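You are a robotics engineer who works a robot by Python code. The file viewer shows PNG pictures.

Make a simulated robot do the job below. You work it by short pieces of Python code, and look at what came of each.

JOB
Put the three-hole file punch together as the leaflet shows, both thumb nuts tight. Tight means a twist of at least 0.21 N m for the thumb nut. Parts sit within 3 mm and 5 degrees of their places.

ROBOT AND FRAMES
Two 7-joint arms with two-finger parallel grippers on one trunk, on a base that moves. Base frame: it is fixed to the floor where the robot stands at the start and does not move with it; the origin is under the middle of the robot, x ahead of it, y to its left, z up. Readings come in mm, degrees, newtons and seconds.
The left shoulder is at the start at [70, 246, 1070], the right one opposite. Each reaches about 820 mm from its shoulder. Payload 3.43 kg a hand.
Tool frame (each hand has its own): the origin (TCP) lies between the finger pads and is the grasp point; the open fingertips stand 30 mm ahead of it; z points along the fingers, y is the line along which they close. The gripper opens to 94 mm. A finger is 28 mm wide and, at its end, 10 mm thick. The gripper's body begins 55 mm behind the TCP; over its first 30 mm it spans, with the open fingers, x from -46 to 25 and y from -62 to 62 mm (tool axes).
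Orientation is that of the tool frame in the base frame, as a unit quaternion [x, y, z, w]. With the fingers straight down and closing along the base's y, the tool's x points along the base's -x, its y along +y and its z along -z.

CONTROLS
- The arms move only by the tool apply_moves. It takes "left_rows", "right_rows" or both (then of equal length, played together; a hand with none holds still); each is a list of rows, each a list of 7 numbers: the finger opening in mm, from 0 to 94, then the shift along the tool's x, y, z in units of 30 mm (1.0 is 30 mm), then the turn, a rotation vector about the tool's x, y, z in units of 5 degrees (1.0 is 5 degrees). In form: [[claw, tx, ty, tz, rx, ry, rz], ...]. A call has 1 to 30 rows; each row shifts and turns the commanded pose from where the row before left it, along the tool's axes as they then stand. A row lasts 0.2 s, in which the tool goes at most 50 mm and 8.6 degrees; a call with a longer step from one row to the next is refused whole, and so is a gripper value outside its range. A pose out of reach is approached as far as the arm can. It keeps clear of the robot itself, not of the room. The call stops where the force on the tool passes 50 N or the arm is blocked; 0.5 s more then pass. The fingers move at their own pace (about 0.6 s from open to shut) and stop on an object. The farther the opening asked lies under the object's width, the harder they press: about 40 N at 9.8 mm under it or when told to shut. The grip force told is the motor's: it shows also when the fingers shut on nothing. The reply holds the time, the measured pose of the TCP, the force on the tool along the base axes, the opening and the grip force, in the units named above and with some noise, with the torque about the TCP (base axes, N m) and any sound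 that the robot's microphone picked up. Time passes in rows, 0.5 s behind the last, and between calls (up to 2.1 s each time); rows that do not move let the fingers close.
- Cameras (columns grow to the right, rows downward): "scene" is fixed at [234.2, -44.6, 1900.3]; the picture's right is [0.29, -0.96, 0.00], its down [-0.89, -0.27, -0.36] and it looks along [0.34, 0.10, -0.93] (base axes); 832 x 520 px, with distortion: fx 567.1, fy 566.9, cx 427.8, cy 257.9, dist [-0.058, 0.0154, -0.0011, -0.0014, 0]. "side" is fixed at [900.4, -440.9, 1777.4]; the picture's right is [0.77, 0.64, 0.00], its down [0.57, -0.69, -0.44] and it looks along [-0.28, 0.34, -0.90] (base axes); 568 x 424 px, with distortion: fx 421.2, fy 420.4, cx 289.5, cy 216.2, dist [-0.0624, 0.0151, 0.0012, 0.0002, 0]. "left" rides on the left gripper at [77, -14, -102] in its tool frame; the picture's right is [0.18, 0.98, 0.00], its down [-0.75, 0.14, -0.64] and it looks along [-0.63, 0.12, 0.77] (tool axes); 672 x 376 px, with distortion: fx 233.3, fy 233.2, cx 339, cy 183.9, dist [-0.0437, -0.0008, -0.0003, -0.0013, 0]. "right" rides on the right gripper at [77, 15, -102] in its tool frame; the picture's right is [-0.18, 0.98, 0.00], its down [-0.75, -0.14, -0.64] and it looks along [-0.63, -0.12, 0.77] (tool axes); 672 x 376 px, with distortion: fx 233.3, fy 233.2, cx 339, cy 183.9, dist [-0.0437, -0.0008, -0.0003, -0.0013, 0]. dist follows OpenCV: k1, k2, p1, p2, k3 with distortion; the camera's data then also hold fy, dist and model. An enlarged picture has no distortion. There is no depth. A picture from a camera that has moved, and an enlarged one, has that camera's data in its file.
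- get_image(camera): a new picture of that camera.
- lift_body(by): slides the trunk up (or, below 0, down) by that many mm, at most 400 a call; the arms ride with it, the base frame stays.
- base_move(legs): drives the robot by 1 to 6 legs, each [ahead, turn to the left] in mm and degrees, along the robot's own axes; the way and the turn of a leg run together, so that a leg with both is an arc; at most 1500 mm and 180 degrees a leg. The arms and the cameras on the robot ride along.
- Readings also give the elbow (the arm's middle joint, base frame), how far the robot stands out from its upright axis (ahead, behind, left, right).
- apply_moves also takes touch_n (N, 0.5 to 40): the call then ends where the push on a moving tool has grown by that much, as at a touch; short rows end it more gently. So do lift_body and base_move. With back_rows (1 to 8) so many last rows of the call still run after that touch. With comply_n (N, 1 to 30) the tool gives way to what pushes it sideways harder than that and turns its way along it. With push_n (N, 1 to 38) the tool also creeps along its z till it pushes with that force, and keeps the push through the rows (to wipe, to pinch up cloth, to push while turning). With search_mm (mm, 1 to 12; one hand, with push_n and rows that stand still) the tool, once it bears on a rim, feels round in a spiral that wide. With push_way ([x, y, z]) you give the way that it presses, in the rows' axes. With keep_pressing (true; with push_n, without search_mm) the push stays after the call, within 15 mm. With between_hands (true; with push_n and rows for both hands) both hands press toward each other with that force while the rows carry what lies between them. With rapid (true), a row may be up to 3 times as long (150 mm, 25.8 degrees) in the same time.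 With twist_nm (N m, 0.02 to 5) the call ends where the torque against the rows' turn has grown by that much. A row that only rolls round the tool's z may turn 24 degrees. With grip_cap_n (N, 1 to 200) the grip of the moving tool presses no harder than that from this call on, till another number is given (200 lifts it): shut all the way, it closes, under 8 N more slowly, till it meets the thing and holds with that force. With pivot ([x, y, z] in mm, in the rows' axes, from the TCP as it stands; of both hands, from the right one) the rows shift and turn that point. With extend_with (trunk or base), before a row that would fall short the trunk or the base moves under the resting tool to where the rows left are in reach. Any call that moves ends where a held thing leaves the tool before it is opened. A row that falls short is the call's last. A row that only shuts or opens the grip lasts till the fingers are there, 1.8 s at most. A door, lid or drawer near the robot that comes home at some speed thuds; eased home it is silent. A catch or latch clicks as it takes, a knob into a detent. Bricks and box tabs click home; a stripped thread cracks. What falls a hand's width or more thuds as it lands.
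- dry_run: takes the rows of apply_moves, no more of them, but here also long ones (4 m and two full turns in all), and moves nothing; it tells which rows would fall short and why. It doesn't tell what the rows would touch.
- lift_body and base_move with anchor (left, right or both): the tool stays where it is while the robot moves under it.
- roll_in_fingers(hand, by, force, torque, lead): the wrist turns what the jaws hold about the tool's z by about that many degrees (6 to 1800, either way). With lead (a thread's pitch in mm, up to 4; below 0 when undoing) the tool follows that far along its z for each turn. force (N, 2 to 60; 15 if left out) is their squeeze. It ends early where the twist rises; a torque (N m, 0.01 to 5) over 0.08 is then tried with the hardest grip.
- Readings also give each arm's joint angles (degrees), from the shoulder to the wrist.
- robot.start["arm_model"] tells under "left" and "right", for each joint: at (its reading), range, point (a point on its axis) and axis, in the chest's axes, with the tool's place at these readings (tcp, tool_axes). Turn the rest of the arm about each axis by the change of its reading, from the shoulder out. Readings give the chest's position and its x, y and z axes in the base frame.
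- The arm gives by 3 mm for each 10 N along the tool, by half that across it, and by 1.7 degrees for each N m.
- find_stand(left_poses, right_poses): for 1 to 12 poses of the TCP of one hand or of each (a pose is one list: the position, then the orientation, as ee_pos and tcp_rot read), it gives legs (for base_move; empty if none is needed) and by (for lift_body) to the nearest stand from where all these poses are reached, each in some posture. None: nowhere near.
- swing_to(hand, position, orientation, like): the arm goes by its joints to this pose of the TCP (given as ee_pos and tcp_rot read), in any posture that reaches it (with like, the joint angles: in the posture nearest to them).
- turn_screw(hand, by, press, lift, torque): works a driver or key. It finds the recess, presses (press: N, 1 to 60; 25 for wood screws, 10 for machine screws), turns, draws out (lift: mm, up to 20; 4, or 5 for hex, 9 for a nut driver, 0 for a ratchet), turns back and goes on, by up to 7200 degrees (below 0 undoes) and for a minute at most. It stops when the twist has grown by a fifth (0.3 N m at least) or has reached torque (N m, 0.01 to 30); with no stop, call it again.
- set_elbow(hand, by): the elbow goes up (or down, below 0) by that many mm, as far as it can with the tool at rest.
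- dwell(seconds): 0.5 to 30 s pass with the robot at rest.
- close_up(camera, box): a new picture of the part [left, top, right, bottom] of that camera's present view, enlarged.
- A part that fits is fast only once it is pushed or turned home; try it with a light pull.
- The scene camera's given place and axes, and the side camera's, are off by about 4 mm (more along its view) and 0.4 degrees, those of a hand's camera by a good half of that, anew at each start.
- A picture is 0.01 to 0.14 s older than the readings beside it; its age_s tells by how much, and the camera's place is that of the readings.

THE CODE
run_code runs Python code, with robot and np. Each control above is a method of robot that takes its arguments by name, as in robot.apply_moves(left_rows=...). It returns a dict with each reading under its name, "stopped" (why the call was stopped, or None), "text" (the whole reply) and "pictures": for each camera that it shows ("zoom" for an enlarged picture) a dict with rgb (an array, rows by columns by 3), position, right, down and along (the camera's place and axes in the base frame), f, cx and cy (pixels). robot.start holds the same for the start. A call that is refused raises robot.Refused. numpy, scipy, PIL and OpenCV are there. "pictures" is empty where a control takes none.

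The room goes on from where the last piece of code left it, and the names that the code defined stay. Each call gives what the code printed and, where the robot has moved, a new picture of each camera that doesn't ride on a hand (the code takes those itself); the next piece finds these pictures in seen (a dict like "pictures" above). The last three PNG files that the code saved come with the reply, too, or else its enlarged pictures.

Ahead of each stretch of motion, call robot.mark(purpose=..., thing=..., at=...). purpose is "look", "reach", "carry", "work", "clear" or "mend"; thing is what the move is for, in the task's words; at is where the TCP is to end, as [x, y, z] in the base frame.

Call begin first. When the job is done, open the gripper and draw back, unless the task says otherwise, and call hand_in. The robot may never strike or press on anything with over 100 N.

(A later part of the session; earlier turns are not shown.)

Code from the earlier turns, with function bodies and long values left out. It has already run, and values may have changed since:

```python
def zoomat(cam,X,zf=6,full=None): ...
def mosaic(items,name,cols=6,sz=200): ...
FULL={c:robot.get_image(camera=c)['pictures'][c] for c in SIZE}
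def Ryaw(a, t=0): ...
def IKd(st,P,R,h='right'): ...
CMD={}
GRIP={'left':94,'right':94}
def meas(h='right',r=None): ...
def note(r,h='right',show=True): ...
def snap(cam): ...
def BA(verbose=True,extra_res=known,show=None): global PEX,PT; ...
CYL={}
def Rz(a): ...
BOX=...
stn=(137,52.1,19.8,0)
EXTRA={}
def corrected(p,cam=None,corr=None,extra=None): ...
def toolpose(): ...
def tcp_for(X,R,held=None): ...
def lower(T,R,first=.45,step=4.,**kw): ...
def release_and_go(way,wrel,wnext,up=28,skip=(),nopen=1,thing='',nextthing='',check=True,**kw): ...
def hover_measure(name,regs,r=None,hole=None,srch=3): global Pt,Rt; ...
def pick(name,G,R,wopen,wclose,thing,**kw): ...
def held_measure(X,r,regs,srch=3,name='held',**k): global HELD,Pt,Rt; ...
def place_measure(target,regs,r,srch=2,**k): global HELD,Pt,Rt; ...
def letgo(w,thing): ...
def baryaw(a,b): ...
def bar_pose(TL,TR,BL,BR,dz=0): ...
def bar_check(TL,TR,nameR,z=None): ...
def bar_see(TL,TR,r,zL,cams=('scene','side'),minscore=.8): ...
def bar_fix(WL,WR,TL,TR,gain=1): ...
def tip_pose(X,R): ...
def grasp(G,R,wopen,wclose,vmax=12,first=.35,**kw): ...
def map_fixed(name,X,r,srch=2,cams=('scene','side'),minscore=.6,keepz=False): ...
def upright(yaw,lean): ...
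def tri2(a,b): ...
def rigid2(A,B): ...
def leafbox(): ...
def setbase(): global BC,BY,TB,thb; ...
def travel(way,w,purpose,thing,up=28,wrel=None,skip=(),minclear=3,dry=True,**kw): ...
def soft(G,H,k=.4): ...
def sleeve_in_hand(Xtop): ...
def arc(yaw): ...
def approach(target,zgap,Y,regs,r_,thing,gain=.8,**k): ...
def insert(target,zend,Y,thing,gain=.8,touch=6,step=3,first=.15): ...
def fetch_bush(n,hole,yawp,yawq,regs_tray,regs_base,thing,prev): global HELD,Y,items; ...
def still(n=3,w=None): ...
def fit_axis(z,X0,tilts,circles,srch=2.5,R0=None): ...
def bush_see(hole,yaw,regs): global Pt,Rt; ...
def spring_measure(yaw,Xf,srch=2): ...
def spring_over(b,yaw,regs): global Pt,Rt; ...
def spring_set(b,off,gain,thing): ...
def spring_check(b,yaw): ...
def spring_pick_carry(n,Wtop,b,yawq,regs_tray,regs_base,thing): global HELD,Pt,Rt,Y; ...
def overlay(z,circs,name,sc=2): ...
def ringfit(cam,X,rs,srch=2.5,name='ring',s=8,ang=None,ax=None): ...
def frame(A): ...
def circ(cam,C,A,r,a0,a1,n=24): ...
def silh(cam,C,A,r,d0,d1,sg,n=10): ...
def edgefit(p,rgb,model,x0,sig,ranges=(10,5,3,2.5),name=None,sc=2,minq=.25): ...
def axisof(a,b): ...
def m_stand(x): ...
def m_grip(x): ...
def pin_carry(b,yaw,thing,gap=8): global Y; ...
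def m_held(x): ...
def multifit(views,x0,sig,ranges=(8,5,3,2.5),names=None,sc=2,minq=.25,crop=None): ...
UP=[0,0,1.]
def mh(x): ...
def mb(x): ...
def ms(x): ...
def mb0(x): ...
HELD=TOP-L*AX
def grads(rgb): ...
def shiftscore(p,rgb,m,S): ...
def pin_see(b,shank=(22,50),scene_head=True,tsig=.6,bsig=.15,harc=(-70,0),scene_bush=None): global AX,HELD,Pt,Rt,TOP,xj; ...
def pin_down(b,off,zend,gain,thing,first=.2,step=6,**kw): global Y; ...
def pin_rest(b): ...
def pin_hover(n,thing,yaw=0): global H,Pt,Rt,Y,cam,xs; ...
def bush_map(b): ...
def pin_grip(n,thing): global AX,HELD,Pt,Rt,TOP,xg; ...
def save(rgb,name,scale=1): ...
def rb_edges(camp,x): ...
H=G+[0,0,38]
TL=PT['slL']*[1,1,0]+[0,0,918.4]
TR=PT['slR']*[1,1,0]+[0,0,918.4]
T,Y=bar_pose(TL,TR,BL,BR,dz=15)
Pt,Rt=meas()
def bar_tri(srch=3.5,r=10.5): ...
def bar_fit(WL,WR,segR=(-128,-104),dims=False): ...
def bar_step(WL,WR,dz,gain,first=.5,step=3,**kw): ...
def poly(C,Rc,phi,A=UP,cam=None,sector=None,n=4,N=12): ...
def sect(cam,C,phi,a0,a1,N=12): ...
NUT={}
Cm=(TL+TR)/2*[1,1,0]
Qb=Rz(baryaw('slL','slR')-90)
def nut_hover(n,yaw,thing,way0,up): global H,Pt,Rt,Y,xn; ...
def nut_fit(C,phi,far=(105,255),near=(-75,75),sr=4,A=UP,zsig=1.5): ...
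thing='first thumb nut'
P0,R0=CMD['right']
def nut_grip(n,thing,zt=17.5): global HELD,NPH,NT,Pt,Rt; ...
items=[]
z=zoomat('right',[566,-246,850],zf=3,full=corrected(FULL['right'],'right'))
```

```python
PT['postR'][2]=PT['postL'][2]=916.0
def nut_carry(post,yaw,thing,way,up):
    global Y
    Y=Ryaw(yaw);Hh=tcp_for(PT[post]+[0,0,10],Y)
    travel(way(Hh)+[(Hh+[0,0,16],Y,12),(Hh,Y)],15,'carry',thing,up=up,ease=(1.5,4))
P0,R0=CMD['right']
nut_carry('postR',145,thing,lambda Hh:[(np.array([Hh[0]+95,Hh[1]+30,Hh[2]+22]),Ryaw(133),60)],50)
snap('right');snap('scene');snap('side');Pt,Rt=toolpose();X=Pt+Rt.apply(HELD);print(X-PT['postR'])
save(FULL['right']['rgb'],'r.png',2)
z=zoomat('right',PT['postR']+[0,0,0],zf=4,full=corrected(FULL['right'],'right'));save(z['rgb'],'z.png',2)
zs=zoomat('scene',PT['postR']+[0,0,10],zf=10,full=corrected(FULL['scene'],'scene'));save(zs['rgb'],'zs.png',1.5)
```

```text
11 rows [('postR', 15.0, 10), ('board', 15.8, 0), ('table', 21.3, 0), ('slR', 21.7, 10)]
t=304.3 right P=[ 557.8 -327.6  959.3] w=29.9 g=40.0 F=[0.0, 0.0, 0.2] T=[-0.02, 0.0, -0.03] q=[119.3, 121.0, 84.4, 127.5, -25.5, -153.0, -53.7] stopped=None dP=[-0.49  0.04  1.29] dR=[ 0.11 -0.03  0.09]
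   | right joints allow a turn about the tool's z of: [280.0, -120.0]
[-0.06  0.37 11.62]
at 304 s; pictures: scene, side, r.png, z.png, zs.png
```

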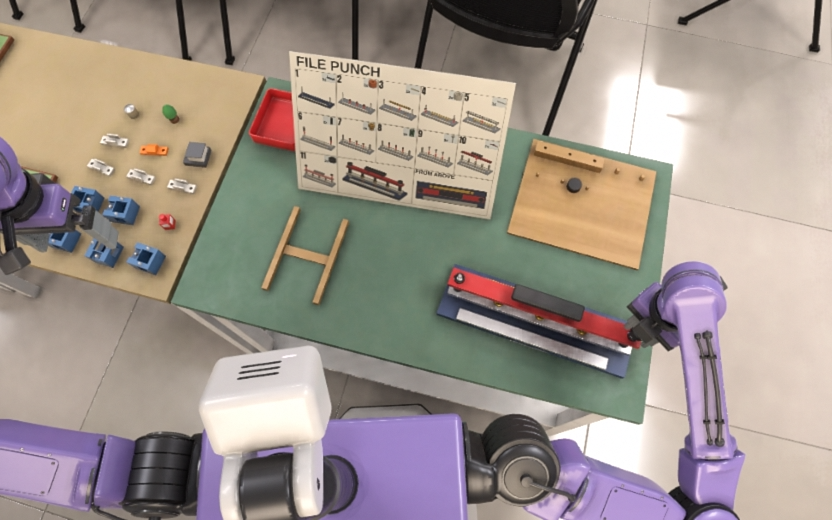

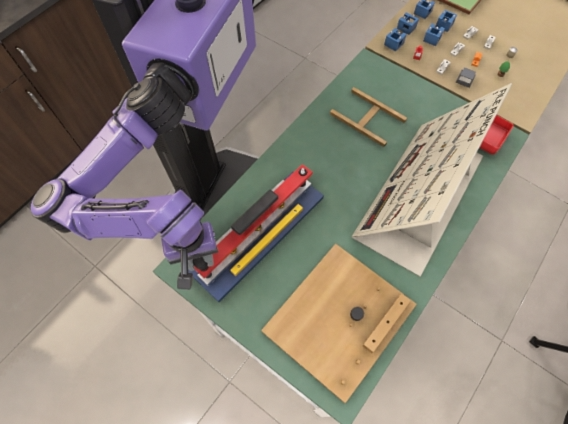

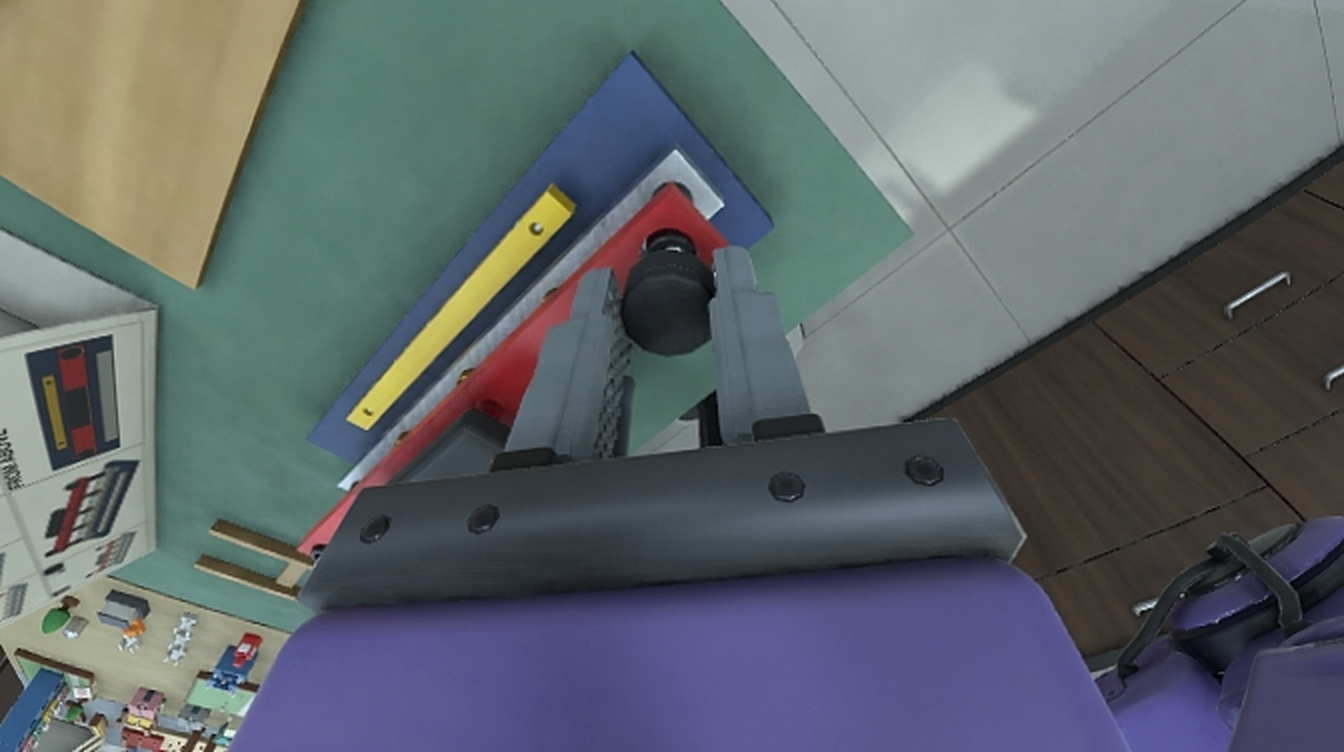

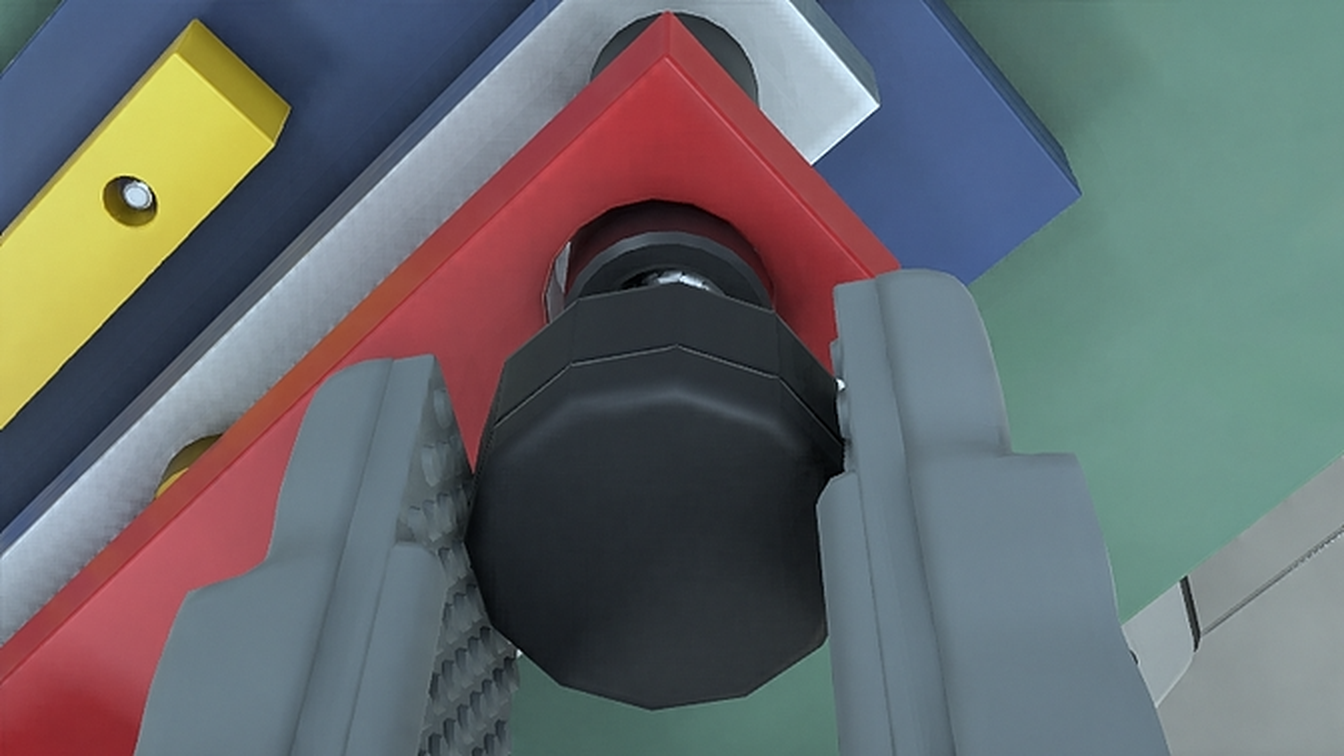

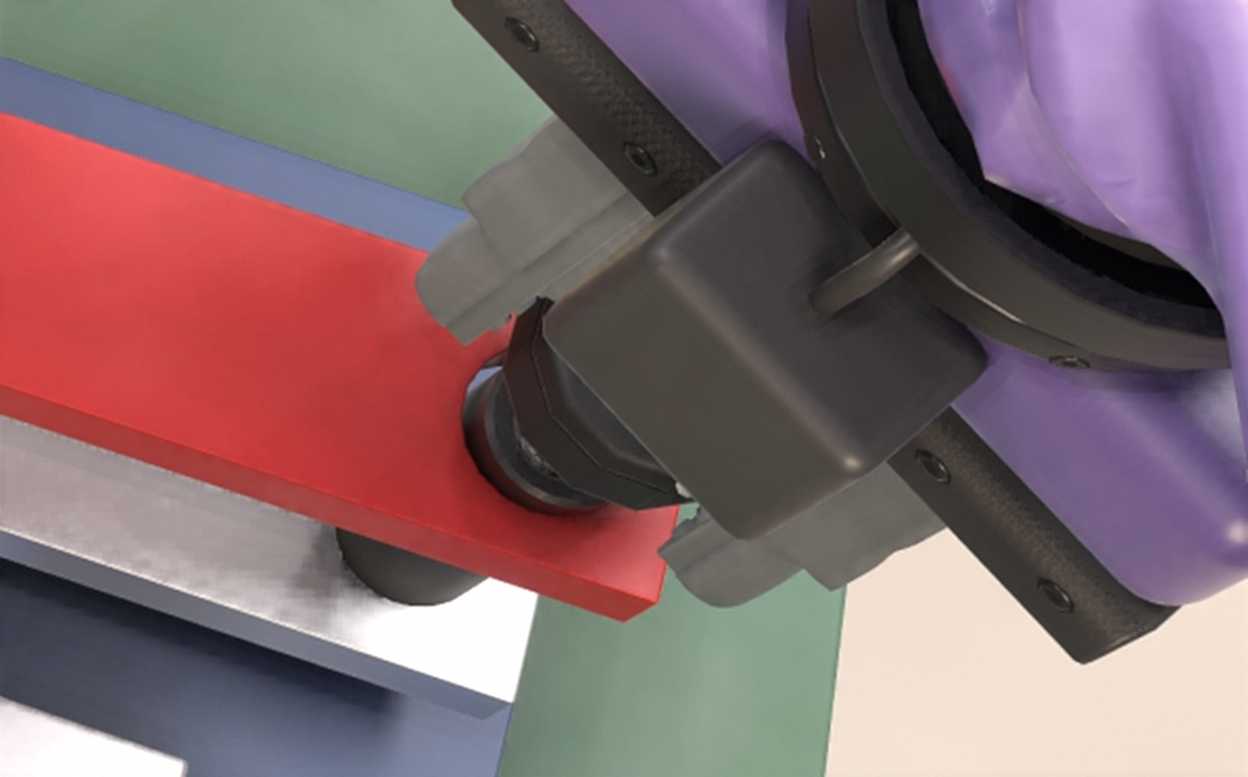

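```python
print([j['range'] for j in robot.start['arm_model']['right']['joints']] if 'joints' in robot.start['arm_model']['right'] else robot.start['arm_model']['right'])
def nut_see(post,sleeve=(-55,55),yp=None,scene=(-62,62),side=None):
    global Pt,Rt,NT,HELD
    snap('right');snap('scene');snap('side');EXTRA.pop(tuple(np.round(FULL['right']['position'],1)),None);Pt,Rt=toolpose();full=corrected(FULL['right'],'right')
    C0=Pt+Rt.apply(NT);A=-Rt.apply([0,0,1.]);yaw=np.degrees(np.arctan2(*(-Rt.apply([1,0,0]))[1::-1]));phi=yaw+NPH;SL=PT['sl'+post[-1]]
    zh=zoomat('right',C0-[0,0,14],zf=4,full=full);ph=corrected(zh);cam=np.array(ph['position']);f=sect(cam,C0,phi,135,225);nr=sect(cam,C0,phi,-48,48)
    mh=lambda x:[poly(x[:3],15.5,x[3],A,cam,f,6),poly(x[:3]-15.2*A,15.3,x[3],A,cam,nr,6)]
    ms=lambda x:[circ(cam,SL-x[4:7]-[0,0,.8],UP,10,*sleeve,20),circ(cam,SL-x[4:7],UP,9.2,*sleeve,20)]
    V=[(ph,zh['rgb'],(lambda x:mh(x)+ms(x)) if sleeve else mh)];x0=np.array([*C0,phi,0,0,0])
    g=np.arange(-3,3.01,.25);S=np.array(np.meshgrid(g,g,np.arange(-2.5,2.51,.5),indexing='ij')).reshape(3,-1).T;sc=-.005*(S**2).sum(1)
    if sleeve: sc=sc+shiftscore(ph,zh['rgb'],ms(x0),-S)
    if yp:
        zy=zoomat('right',PT[yp],zf=6,full=full);py=corrected(zy);my=lambda x:[circ(cam,PT[yp]-x[4:7],UP,3.3,-180,168,24)];V.append((py,zy['rgb'],my));sc=sc+shiftscore(py,zy['rgb'],my(x0),-S)
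    for c,a in(('scene',scene),('side',side)):
        if not a: continue
        z=zoomat(c,C0-[0,0,15],zf=12 if c=='scene' else 9,full=corrected(FULL[c],c));p=corrected(z);cp=np.array(p['position']);k=sect(cp,C0,phi,*a)
        m=lambda x,cp=cp,k=k:[poly(x[:3]+x[4:7]-15.2*A,15.3,x[3],A,cp,k,7)];V.append((p,z['rgb'],m));sc=sc+shiftscore(p,z['rgb'],m(x0),S)
    x0[4:]=S[sc.argmax()];s0=x0[4:].copy()
    x,sd,st=multifit(V,x0,[.2,.2,.2,1,1.5,1.5,1.],ranges=(5,3,2.5),names='m.png',minq=.12);[print('  ',s) for s in st]
    t=Rt.inv().apply(x[:3]-Pt);print('shift',s0,x[4:],sd[4:],'in-hand moved',t-NT,'phi',x[3]-phi,'tool tilt',A[:2]*57.3);NT=t;HELD=NT+[0,0,15.2];Pt=Pt+x[4:];print('tool-cmd',Pt-CMD['right'][0]);CMD['right']=(Pt,CMD['right'][1])
    off=Pt+Rt.apply(HELD)-PT[post];print('underside - post top',off);return off
off=nut_see('postR',yp='ypR')
zs=zoomat('side',PT['postR']+[0,0,10],zf=9,full=corrected(FULL['side'],'side'));C=Pt+Rt.apply(HELD);overlay(zs,[(C,15,UP,(255,0,255))],'zs.png',2);
```

```text
{'at': [168.56, 55.33, 46.13, 119.43, -4.74, -118.77, 90.14], 'range': [[-66.0, 170.0], [-23.0, 147.0], [-147.0, 147.0], [2.0, 144.0], [-164.0, 164.0], [-164.0, 164.0], [-172.0, 172.0]], 'point': [[69.9, -177.0, 0.1], [69.9, -246.2, 0.1], [79.7, -317.6, 48.5], [126.1, -472.1, 174.7], [209.0, -405.9, 207.7], [354.2, -232.7, 233.3], [354.3, -232.7, 178.3]], 'axis': [[0.0, -1.0, 0.0001], [0.9802, 0.0, -0.1981], [0.1127, -0.8223, 0.5577], [-0.5937, 0.3943, 0.7014], [0.6386, 0.7613, 0.1125], [0.8668, 0.0037, -0.4987], [0.0017, 0.0009, -1.0]], 'slides': [False, False, False, False, False, False, False], 'tcp': [354.6, -232.6, 43.3], 'tool_axes': [[-1.0, -0.0013, -0.0017], [-0.0013, 1.0, 0.0009], [0.0017, 0.0009, -1.0]]}
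   [(0, 18, 0.01, 0.3), (1, 24, 0.04, 0.7), (2, 20, 0.03, 0.15), (3, 20, -0.05, 0.17)]
   [(0, 24, 0.58, 0.55)]
   [(0, 28, 0.14, 0.9)]
shift [ 1. -1.  0.] [ 1.04 -0.91 -0.33] [0.03 0.04 0.1 ] in-hand moved [-0.12  0.07  0.02] phi 0.5155182710989905 tool tilt [0.1  0.07]
tool-cmd [ 1.03 -0.5   1.29]
underside - post top [ 0.82 -0.53 11.27]
at 304 s; pictures: m.png, zs.png
```

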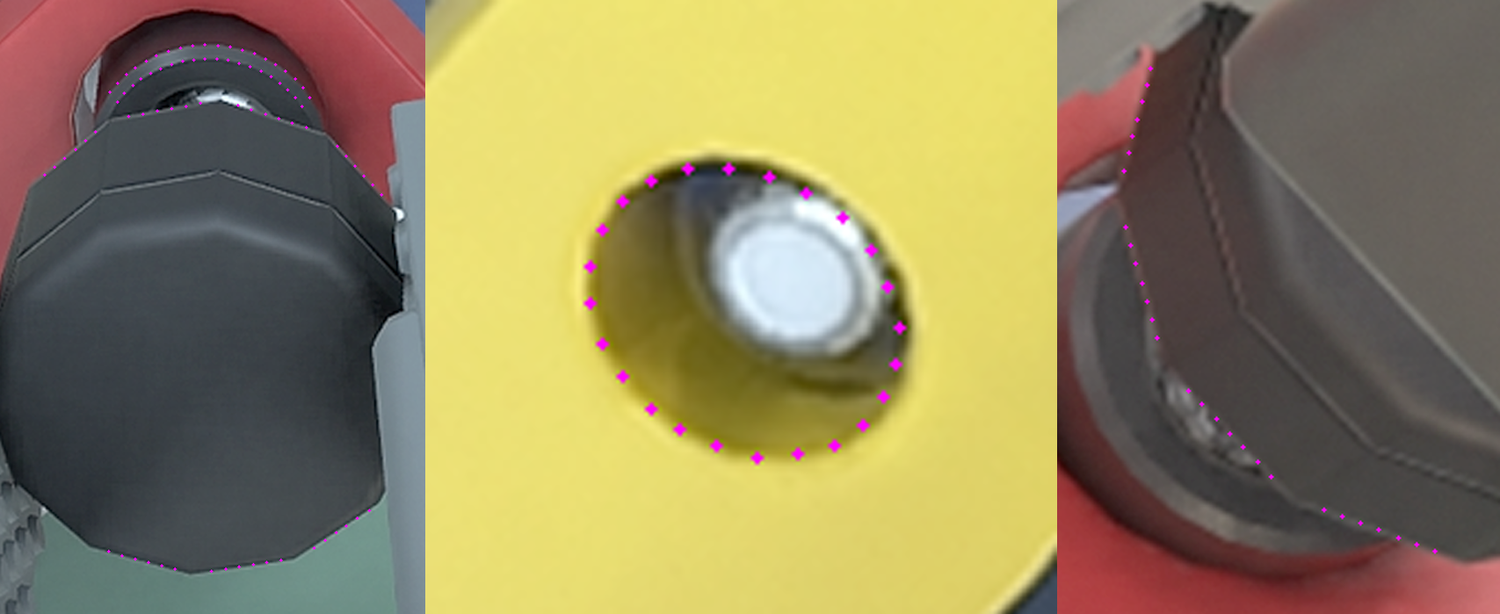

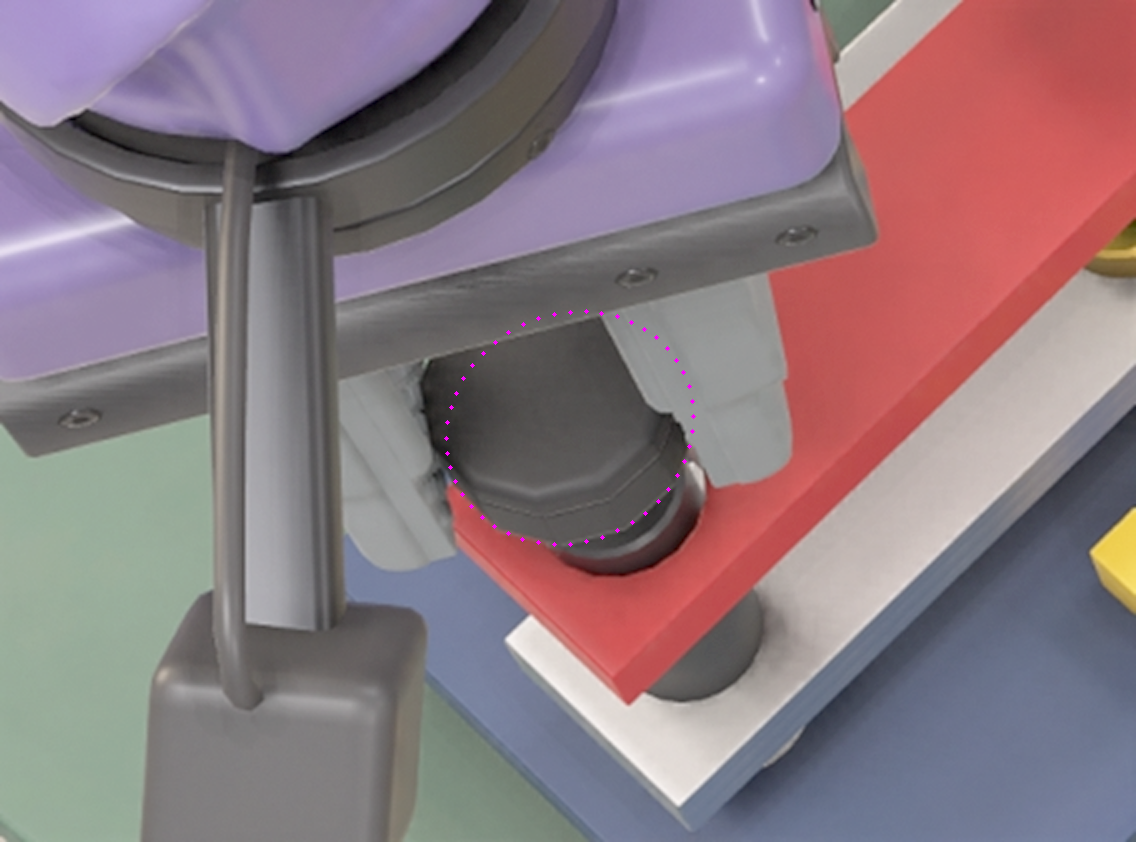

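```python
def nut_down(off,zend,gain,thing,**kw):
    T=CMD['right'][0]-gain*off*[1,1,0]+[0,0,zend-off[2]];robot.mark(purpose='carry',thing=thing,at=list(map(float,T)));return lower(T,Y,**kw)
r=nut_down(off,-4,.7,thing,first=.35,step=2,touch_n=3)
off=nut_see('postR',sleeve=None,yp='ypR',side=(-70,45))
```

```text
t=306.9 right P=[ 556.8 -327.   944.4] w=29.9 g=40.2 F=[-0.4, -0.7, 0.7] T=[0.01, -0.01, -0.04] q=[116.0, 122.2, 84.2, 128.3, -32.8, -145.0, -60.8] stopped=stopped in row 9 (right hand): the force on the tool changed by as much as was asked; the commanded pose now lies on the row's line, as far along as the tool got dP=[-1.95  0.77  0.38] dR=[0.14 0.07 0.09]
   | right joints allow a turn about the tool's z of: [280.0, -120.0] | stopped in row 9 (right hand): the force on the tool changed by as much as was asked; the commanded pose now lies on the row's line, as far along as the tool got
   [(0, 18, 0.17, 0.35), (1, 23, 0.25, 0.42)]
   [(0, 24, 0.6, 0.66)]
   [(0, 28, -0.08, 0.73)]
   [(0, 27, 0.11, 0.89)]
shift [ 1.5 -2.   0.5] [ 1.51 -1.85  0.12] [0.03 0.06 0.1 ] in-hand moved [0.14 0.04 0.06] phi 0.3181634045975059 tool tilt [ 0.05 -0.02]
tool-cmd [ 1.47 -0.73 -0.91]
underside - post top [-0.12 -0.18 -4.59]
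at 307 s; pictures: scene, side, m.png
```

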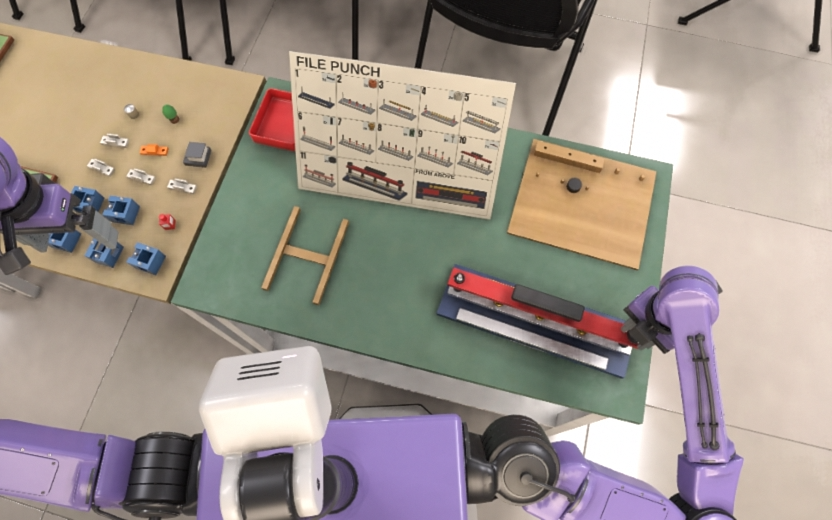

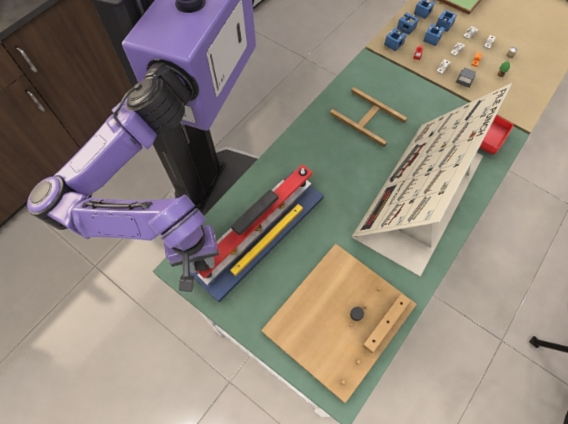

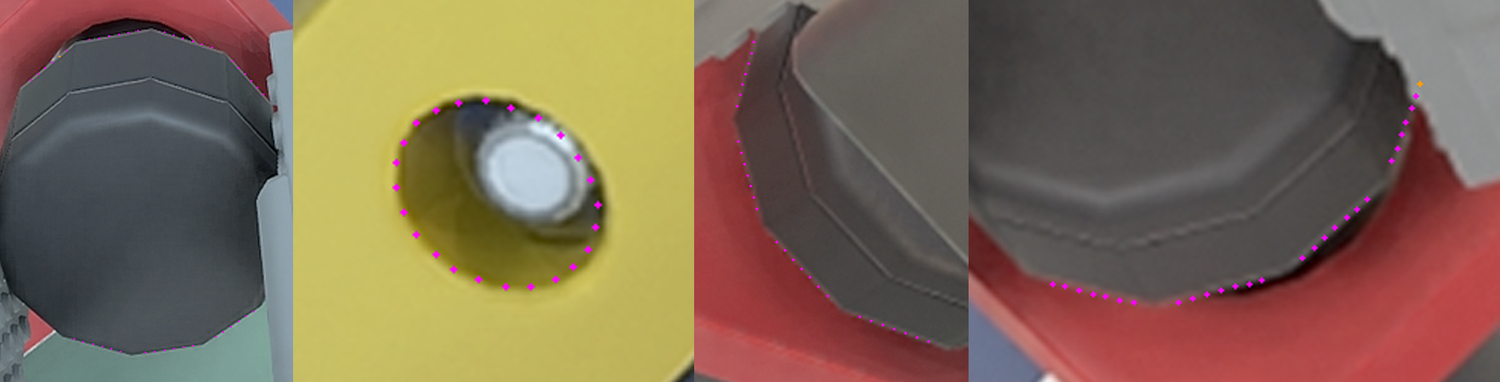

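```python
robot.mark(purpose='work',thing=thing,at=list(map(float,CMD['right'][0])))
z0=meas()[0][2]
r=robot.apply_moves(right_rows=[[15,0,0,0,0,0,a/5] for a in(10,20,22,22,22,22,22,22,18)],push_n=4,twist_nm=.15);note(r);CMD['right']=meas();print(r['text']);print('dz',meas()[0][2]-z0)
```

```text
t=309.4 right P=[ 556.6 -325.7  942.8] w=29.9 g=39.8 F=[0.0, -1.0, 2.0] T=[-0.02, 0.01, 0.02] q=[71.8, 126.2, 112.7, 128.4, -42.0, -108.7, 94.1] stopped=None dP=[-1.67  2.03 -0.69] dR=[ -0.05  -0.17 179.75]
   | right joints allow a turn about the tool's z of: [100.0, -300.0]
time: 309.4
left_ee_pos: [382.9, 543.2, 1166.9]
left_tcp_rot: [-0.173, 0.985, 0.0, 0.0]
left_force: [0.2, 0.0, -0.5]
left_ft_torque: [0.01, 0.0, 0.0]
left_width: 94.2
left_grip_force: 0.1
left_joint angles: [169.8, 63.0, 41.4, 98.2, 2.5, -147.1, 86.7]
left_elbow: [79.1, 557.3, 1215.0]
right_ee_pos: [556.6, -325.7, 942.8]
right_tcp_rot: [0.302, 0.953, 0.0, 0.001]
right_force: [0.0, -1.0, 2.0]
right_ft_torque: [-0.02, 0.01, 0.02]
right_width: 29.9
right_grip_force: 39.8
right_joint angles: [71.8, 126.2, 112.7, 128.4, -42.0, -108.7, 94.1]
right_elbow: [237.7, -435.7, 1129.3]
right joints allow a turn about the tool's z of: [100.0, -300.0]
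trunk travel left (down, up): [-652.0, 188.0]
robot x, y, heading: [133.6, 53.9, 19.8]
stands out: [447.0, 272.0, 571.0, 571.0]
chest position: [135.1, 52.9, 1072.7]
chest axes: [[0.9408, 0.339, 0.0001], [-0.339, 0.9408, -0.0002], [-0.0002, 0.0001, 1.0]]
dz -1.6000000000000227
at 309 s; pictures: scene, side
```

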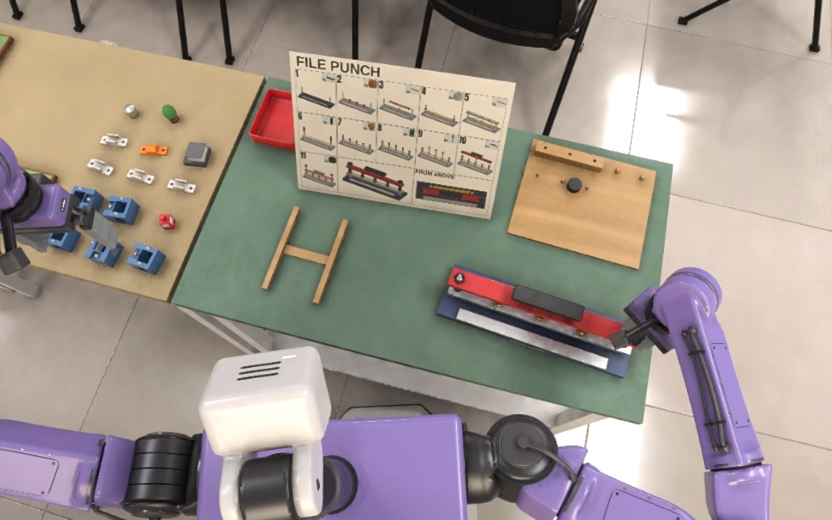

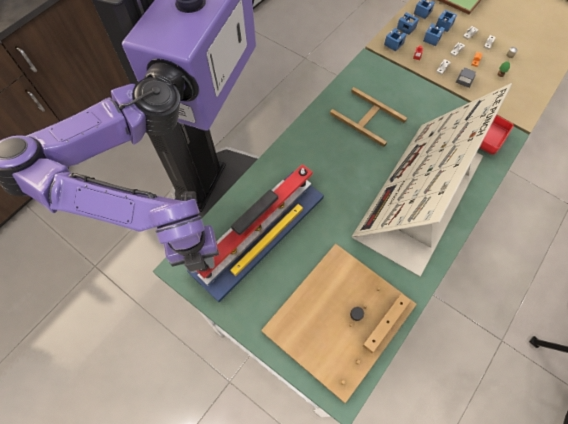

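```python
robot.mark(purpose='work',thing=thing,at=list(map(float,CMD['right'][0]-[0,0,4.3])))
r=robot.roll_in_fingers(hand='right',by=1800,force=15,torque=.32,lead=1.25);note(r);CMD['right']=meas();GRIP['right']=r['right_width'];print(r['text'])
snap('right');save(FULL['right']['rgb'],'r.png',2)
```

```text
t=373.0 right P=[ 557.9 -328.   939.8] w=46.5 g=0.0 F=[-1.0, 0.0, 0.2] T=[-0.01, -0.02, -0.04] q=[31.9, 143.6, 129.8, 128.2, -34.4, -73.8, 147.9] stopped=None dP=[ 1.3 -2.3 -3. ] dR=[  0.02   0.22 -80.16]
   | left_mean force: [-0.24, 0.08, 0.27] | right_mean force: [-0.5, 0.13, -0.44] | fingers rolled: 980.0 | strokes: 6
time: 373.0
left_ee_pos: [383.3, 543.0, 1167.0]
left_tcp_rot: [-0.173, 0.985, 0.0, 0.0]
left_force: [0.4, 0.8, 0.1]
left_mean force: [-0.24, 0.08, 0.27]
left_ft_torque: [0.0, -0.01, 0.0]
left_width: 94.2
left_grip_force: 0.0
left_joint angles: [169.8, 63.0, 41.4, 98.1, 2.6, -147.1, 86.7]
left_elbow: [79.1, 557.3, 1215.0]
right_ee_pos: [557.9, -328.0, 939.8]
right_tcp_rot: [0.845, 0.535, -0.001, -0.001]
right_force: [-1.0, 0.0, 0.2]
right_mean force: [-0.5, 0.13, -0.44]
right_ft_torque: [-0.01, -0.02, -0.04]
right_width: 46.5
right_grip_force: 0.0
right_joint angles: [31.9, 143.6, 129.8, 128.2, -34.4, -73.8, 147.9]
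right_elbow: [255.4, -367.6, 1268.0]
trunk travel left (down, up): [-652.0, 188.0]
robot x, y, heading: [133.6, 53.9, 19.8]
stands out: [447.0, 272.0, 570.0, 555.0]
chest position: [135.3, 52.7, 1072.4]
chest axes: [[0.9408, 0.339, 0.0], [-0.339, 0.9408, 0.0001], [0.0001, -0.0001, 1.0]]
fingers rolled: 980.0
strokes: 6
at 373 s; pictures: scene, side, r.png
```

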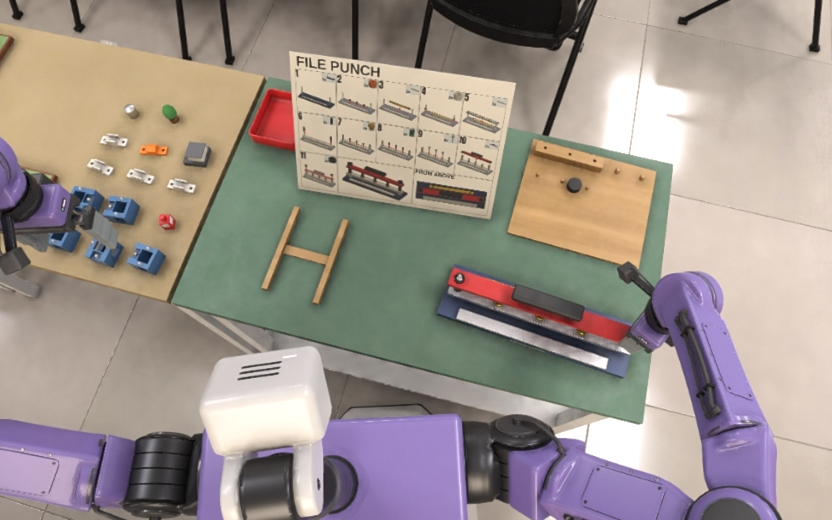

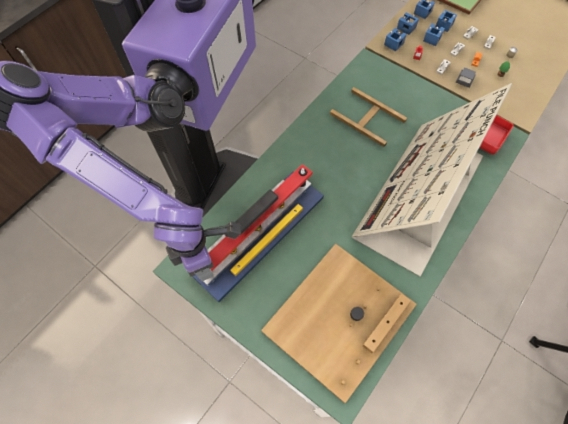

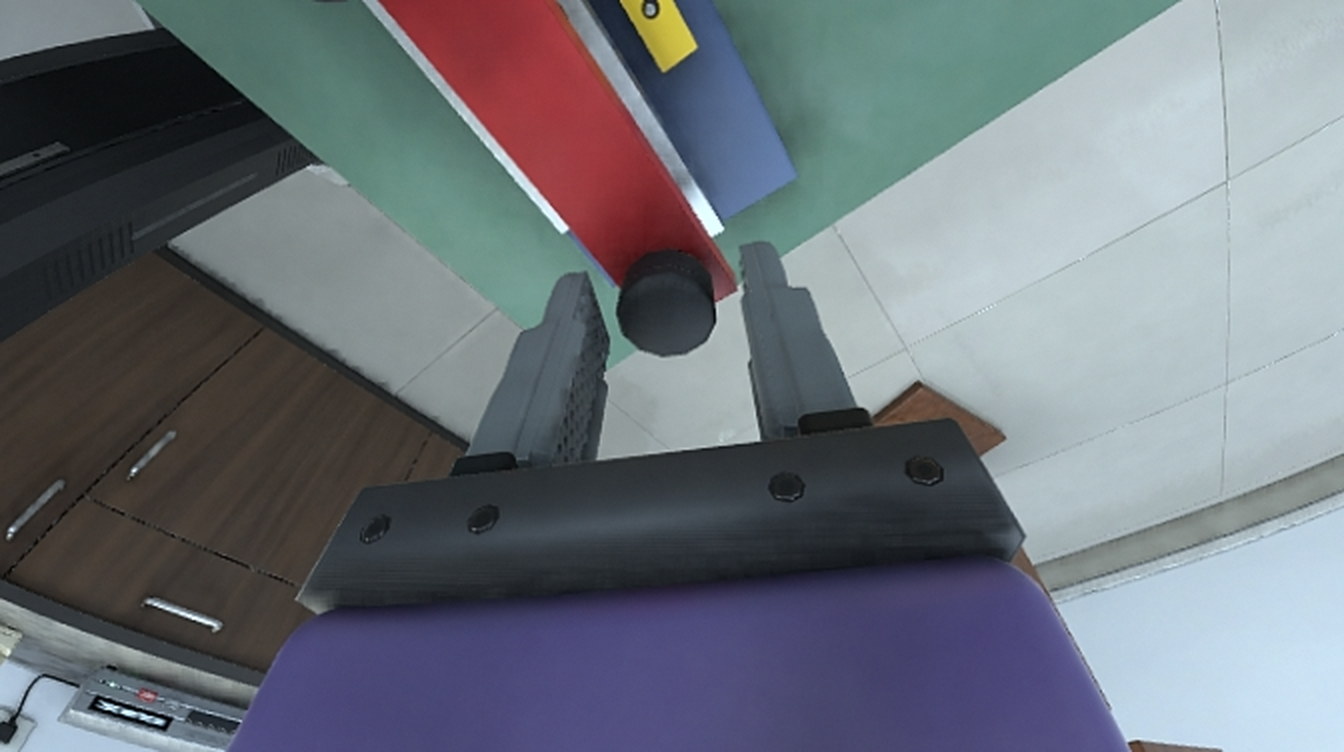

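```python
def nut_where(post):
    global Pt,Rt
    snap('right');EXTRA.pop(tuple(np.round(FULL['right']['position'],1)),None);Pt,Rt=toolpose();C=Pt+Rt.apply([0,0,17])
    z=zoomat('right',C-[0,0,6],zf=4,full=corrected(FULL['right'],'right'));p=corrected(z);cp=np.array(p['position'])
    g=np.arange(-3,3.01,.5);S=np.array(np.meshgrid(g,g,[-1.5,0,1.5],indexing='ij')).reshape(3,-1).T;best=(0,)
    for phi in np.arange(0,30,2.5):
        s=shiftscore(p,z['rgb'],[poly(C,15.5,phi,UP,cp,sect(cp,C,phi,105,255),6),poly(C-[0,0,15.2],15.3,phi,UP,cp,sect(cp,C,phi,-70,70),6)],S)
        if s.max()>best[0]: best=(s.max(),phi,S[s.argmax()])
    x=nut_fit(C+best[2],best[1],near=(-70,70),sr=.5);t=Rt.inv().apply(x[:3]-Pt);print('underside z (tool z from readings)',meas()[0][2]-t[2]-15.2,Pt[2]-t[2]-15.2,'sleeve top 906.4');return x,t
x,t=nut_where('postR')
```

```text
nut [ 556.36 -326.58  923.77    3.21] [0.05 0.06 0.1  0.49] [[(0, 30, -0.06, 0.34), (1, 24, -0.01, 0.6)]] in tool [ 0.2  -0.96 16.07]
underside z (tool z from readings) 908.5319853295388 908.5666604124392 sleeve top 906.4
at 373 s; pictures: m.png
```

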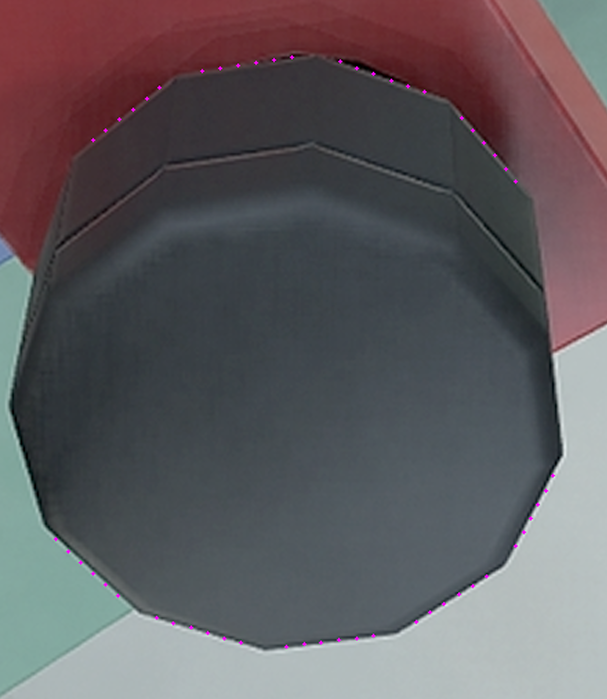

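```python
robot.mark(purpose='work',thing=thing,at=list(map(float,CMD['right'][0]-[0,0,1.5])))
r=robot.roll_in_fingers(hand='right',by=900,force=15,torque=.32,lead=1.25);note(r);CMD['right']=meas();GRIP['right']=r['right_width']
x,t=nut_where('postR')
```

```text
t=420.6 right P=[ 557.7 -328.   936.9] w=46.7 g=0.0 F=[0.1, -0.2, 0.4] T=[-0.01, 0.0, 0.01] q=[71.9, 126.1, 111.5, 128.6, -43.1, -107.6, -3.8] stopped=the twist at the wrist rose to the torque asked for dP=[-0.2  0.  -2.9] dR=[  0.49  -0.12 177.58]
   | left_mean force: [-0.17, -0.04, 0.05] | right_mean force: [0.08, 0.38, 0.1] | fingers rolled: 361.0 | strokes: 5 | stopped: the twist at the wrist rose to the torque asked for
nut [ 557.71 -326.49  923.63    3.6 ] [0.04 0.05 0.1  0.49] [[(0, 30, -0.05, 0.37), (1, 24, 0.01, 0.43)]] in tool [-0.03  0.12 14.57]
underside z (tool z from readings) 907.1307744410024 908.4267966767464 sleeve top 906.4
at 421 s; pictures: scene, side, m.png
```

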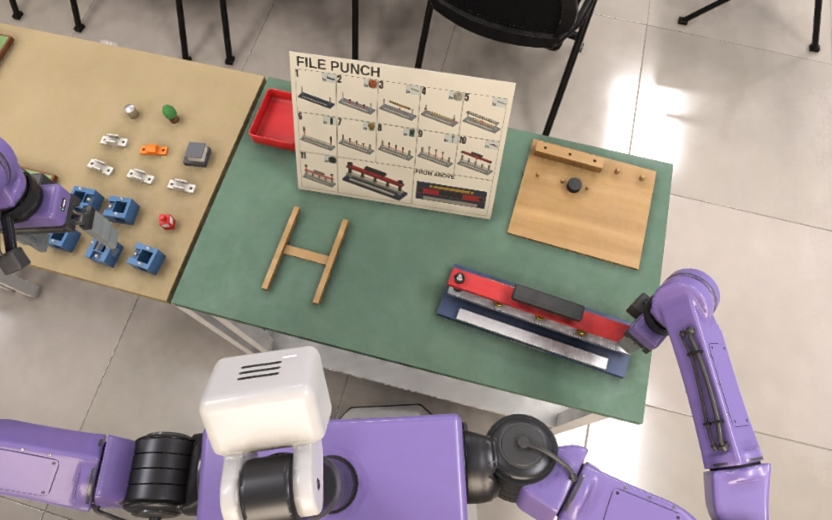

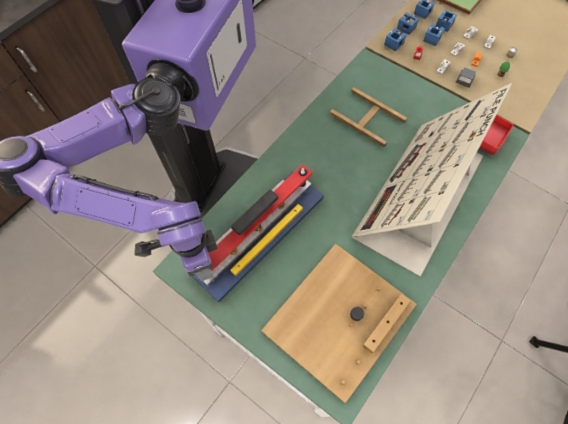

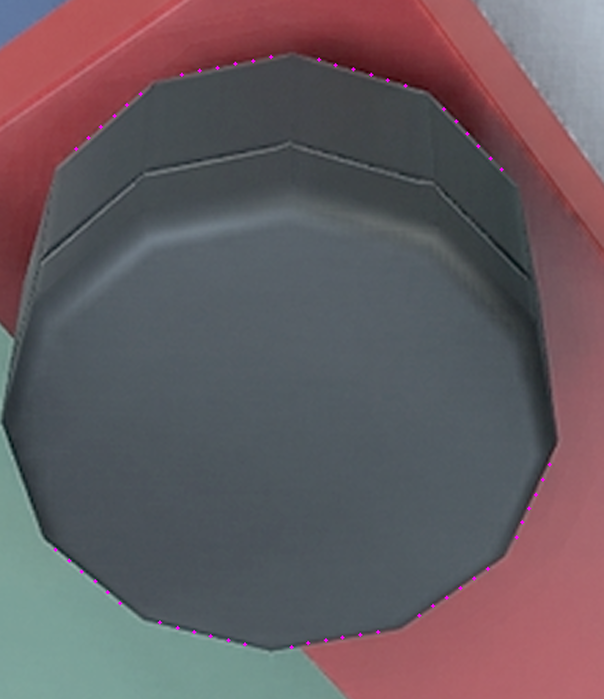

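```python
CYL['nutR']=(PT['postR']*[1,1,0]+[0,0,922.6],15.5);thing='second thumb nut'
P0,R0=CMD['right'];print(np.degrees(np.arctan2(*(-R0.apply([1,0,0]))[1::-1])),IKd(stn,NUT['nut1'][:3]+[0,0,17],Ryaw(80)))
nut_hover('nut1',NUT['nut1'][3]+60,thing,[(P0+[65,30,36],Ryaw(67),35)],32)
snap('scene');snap('side');items=[]
Z=[zoomat(c,PT['postR'],zf=12 if c=='scene' else 9,full=corrected(FULL[c],c)) for c in('scene','side')];save(Z[0]['rgb'],'zs.png',1.5)
```

```text
62.26165162904509 593.5296162617385
13 rows [('nutR', 7.4, 0), ('nut1', 10.8, 12), ('postR', 17.3, 0)]
t=423.7 right P=[ 877.9 -173.   863.3] w=46.7 g=0.1 F=[0.6, -0.1, 1.0] T=[-0.01, -0.03, -0.03] q=[74.9, 44.8, 119.3, 48.0, -69.9, -118.9, -21.0] stopped=None dP=[-0.33 -0.05  1.3 ] dR=[ 0.03  0.32 -0.2 ]
   | right joints allow a turn about the tool's z of: [190.0, -150.0]
nut [ 878.17 -171.81  825.1    20.59] [0.03 0.06 0.12 0.47] [[(0, 30, -0.07, 0.25), (1, 30, 0.12, 0.33)]] in tool [-0.38  0.76 39.04]
at 424 s; pictures: scene, side, m.png, zs.png
```

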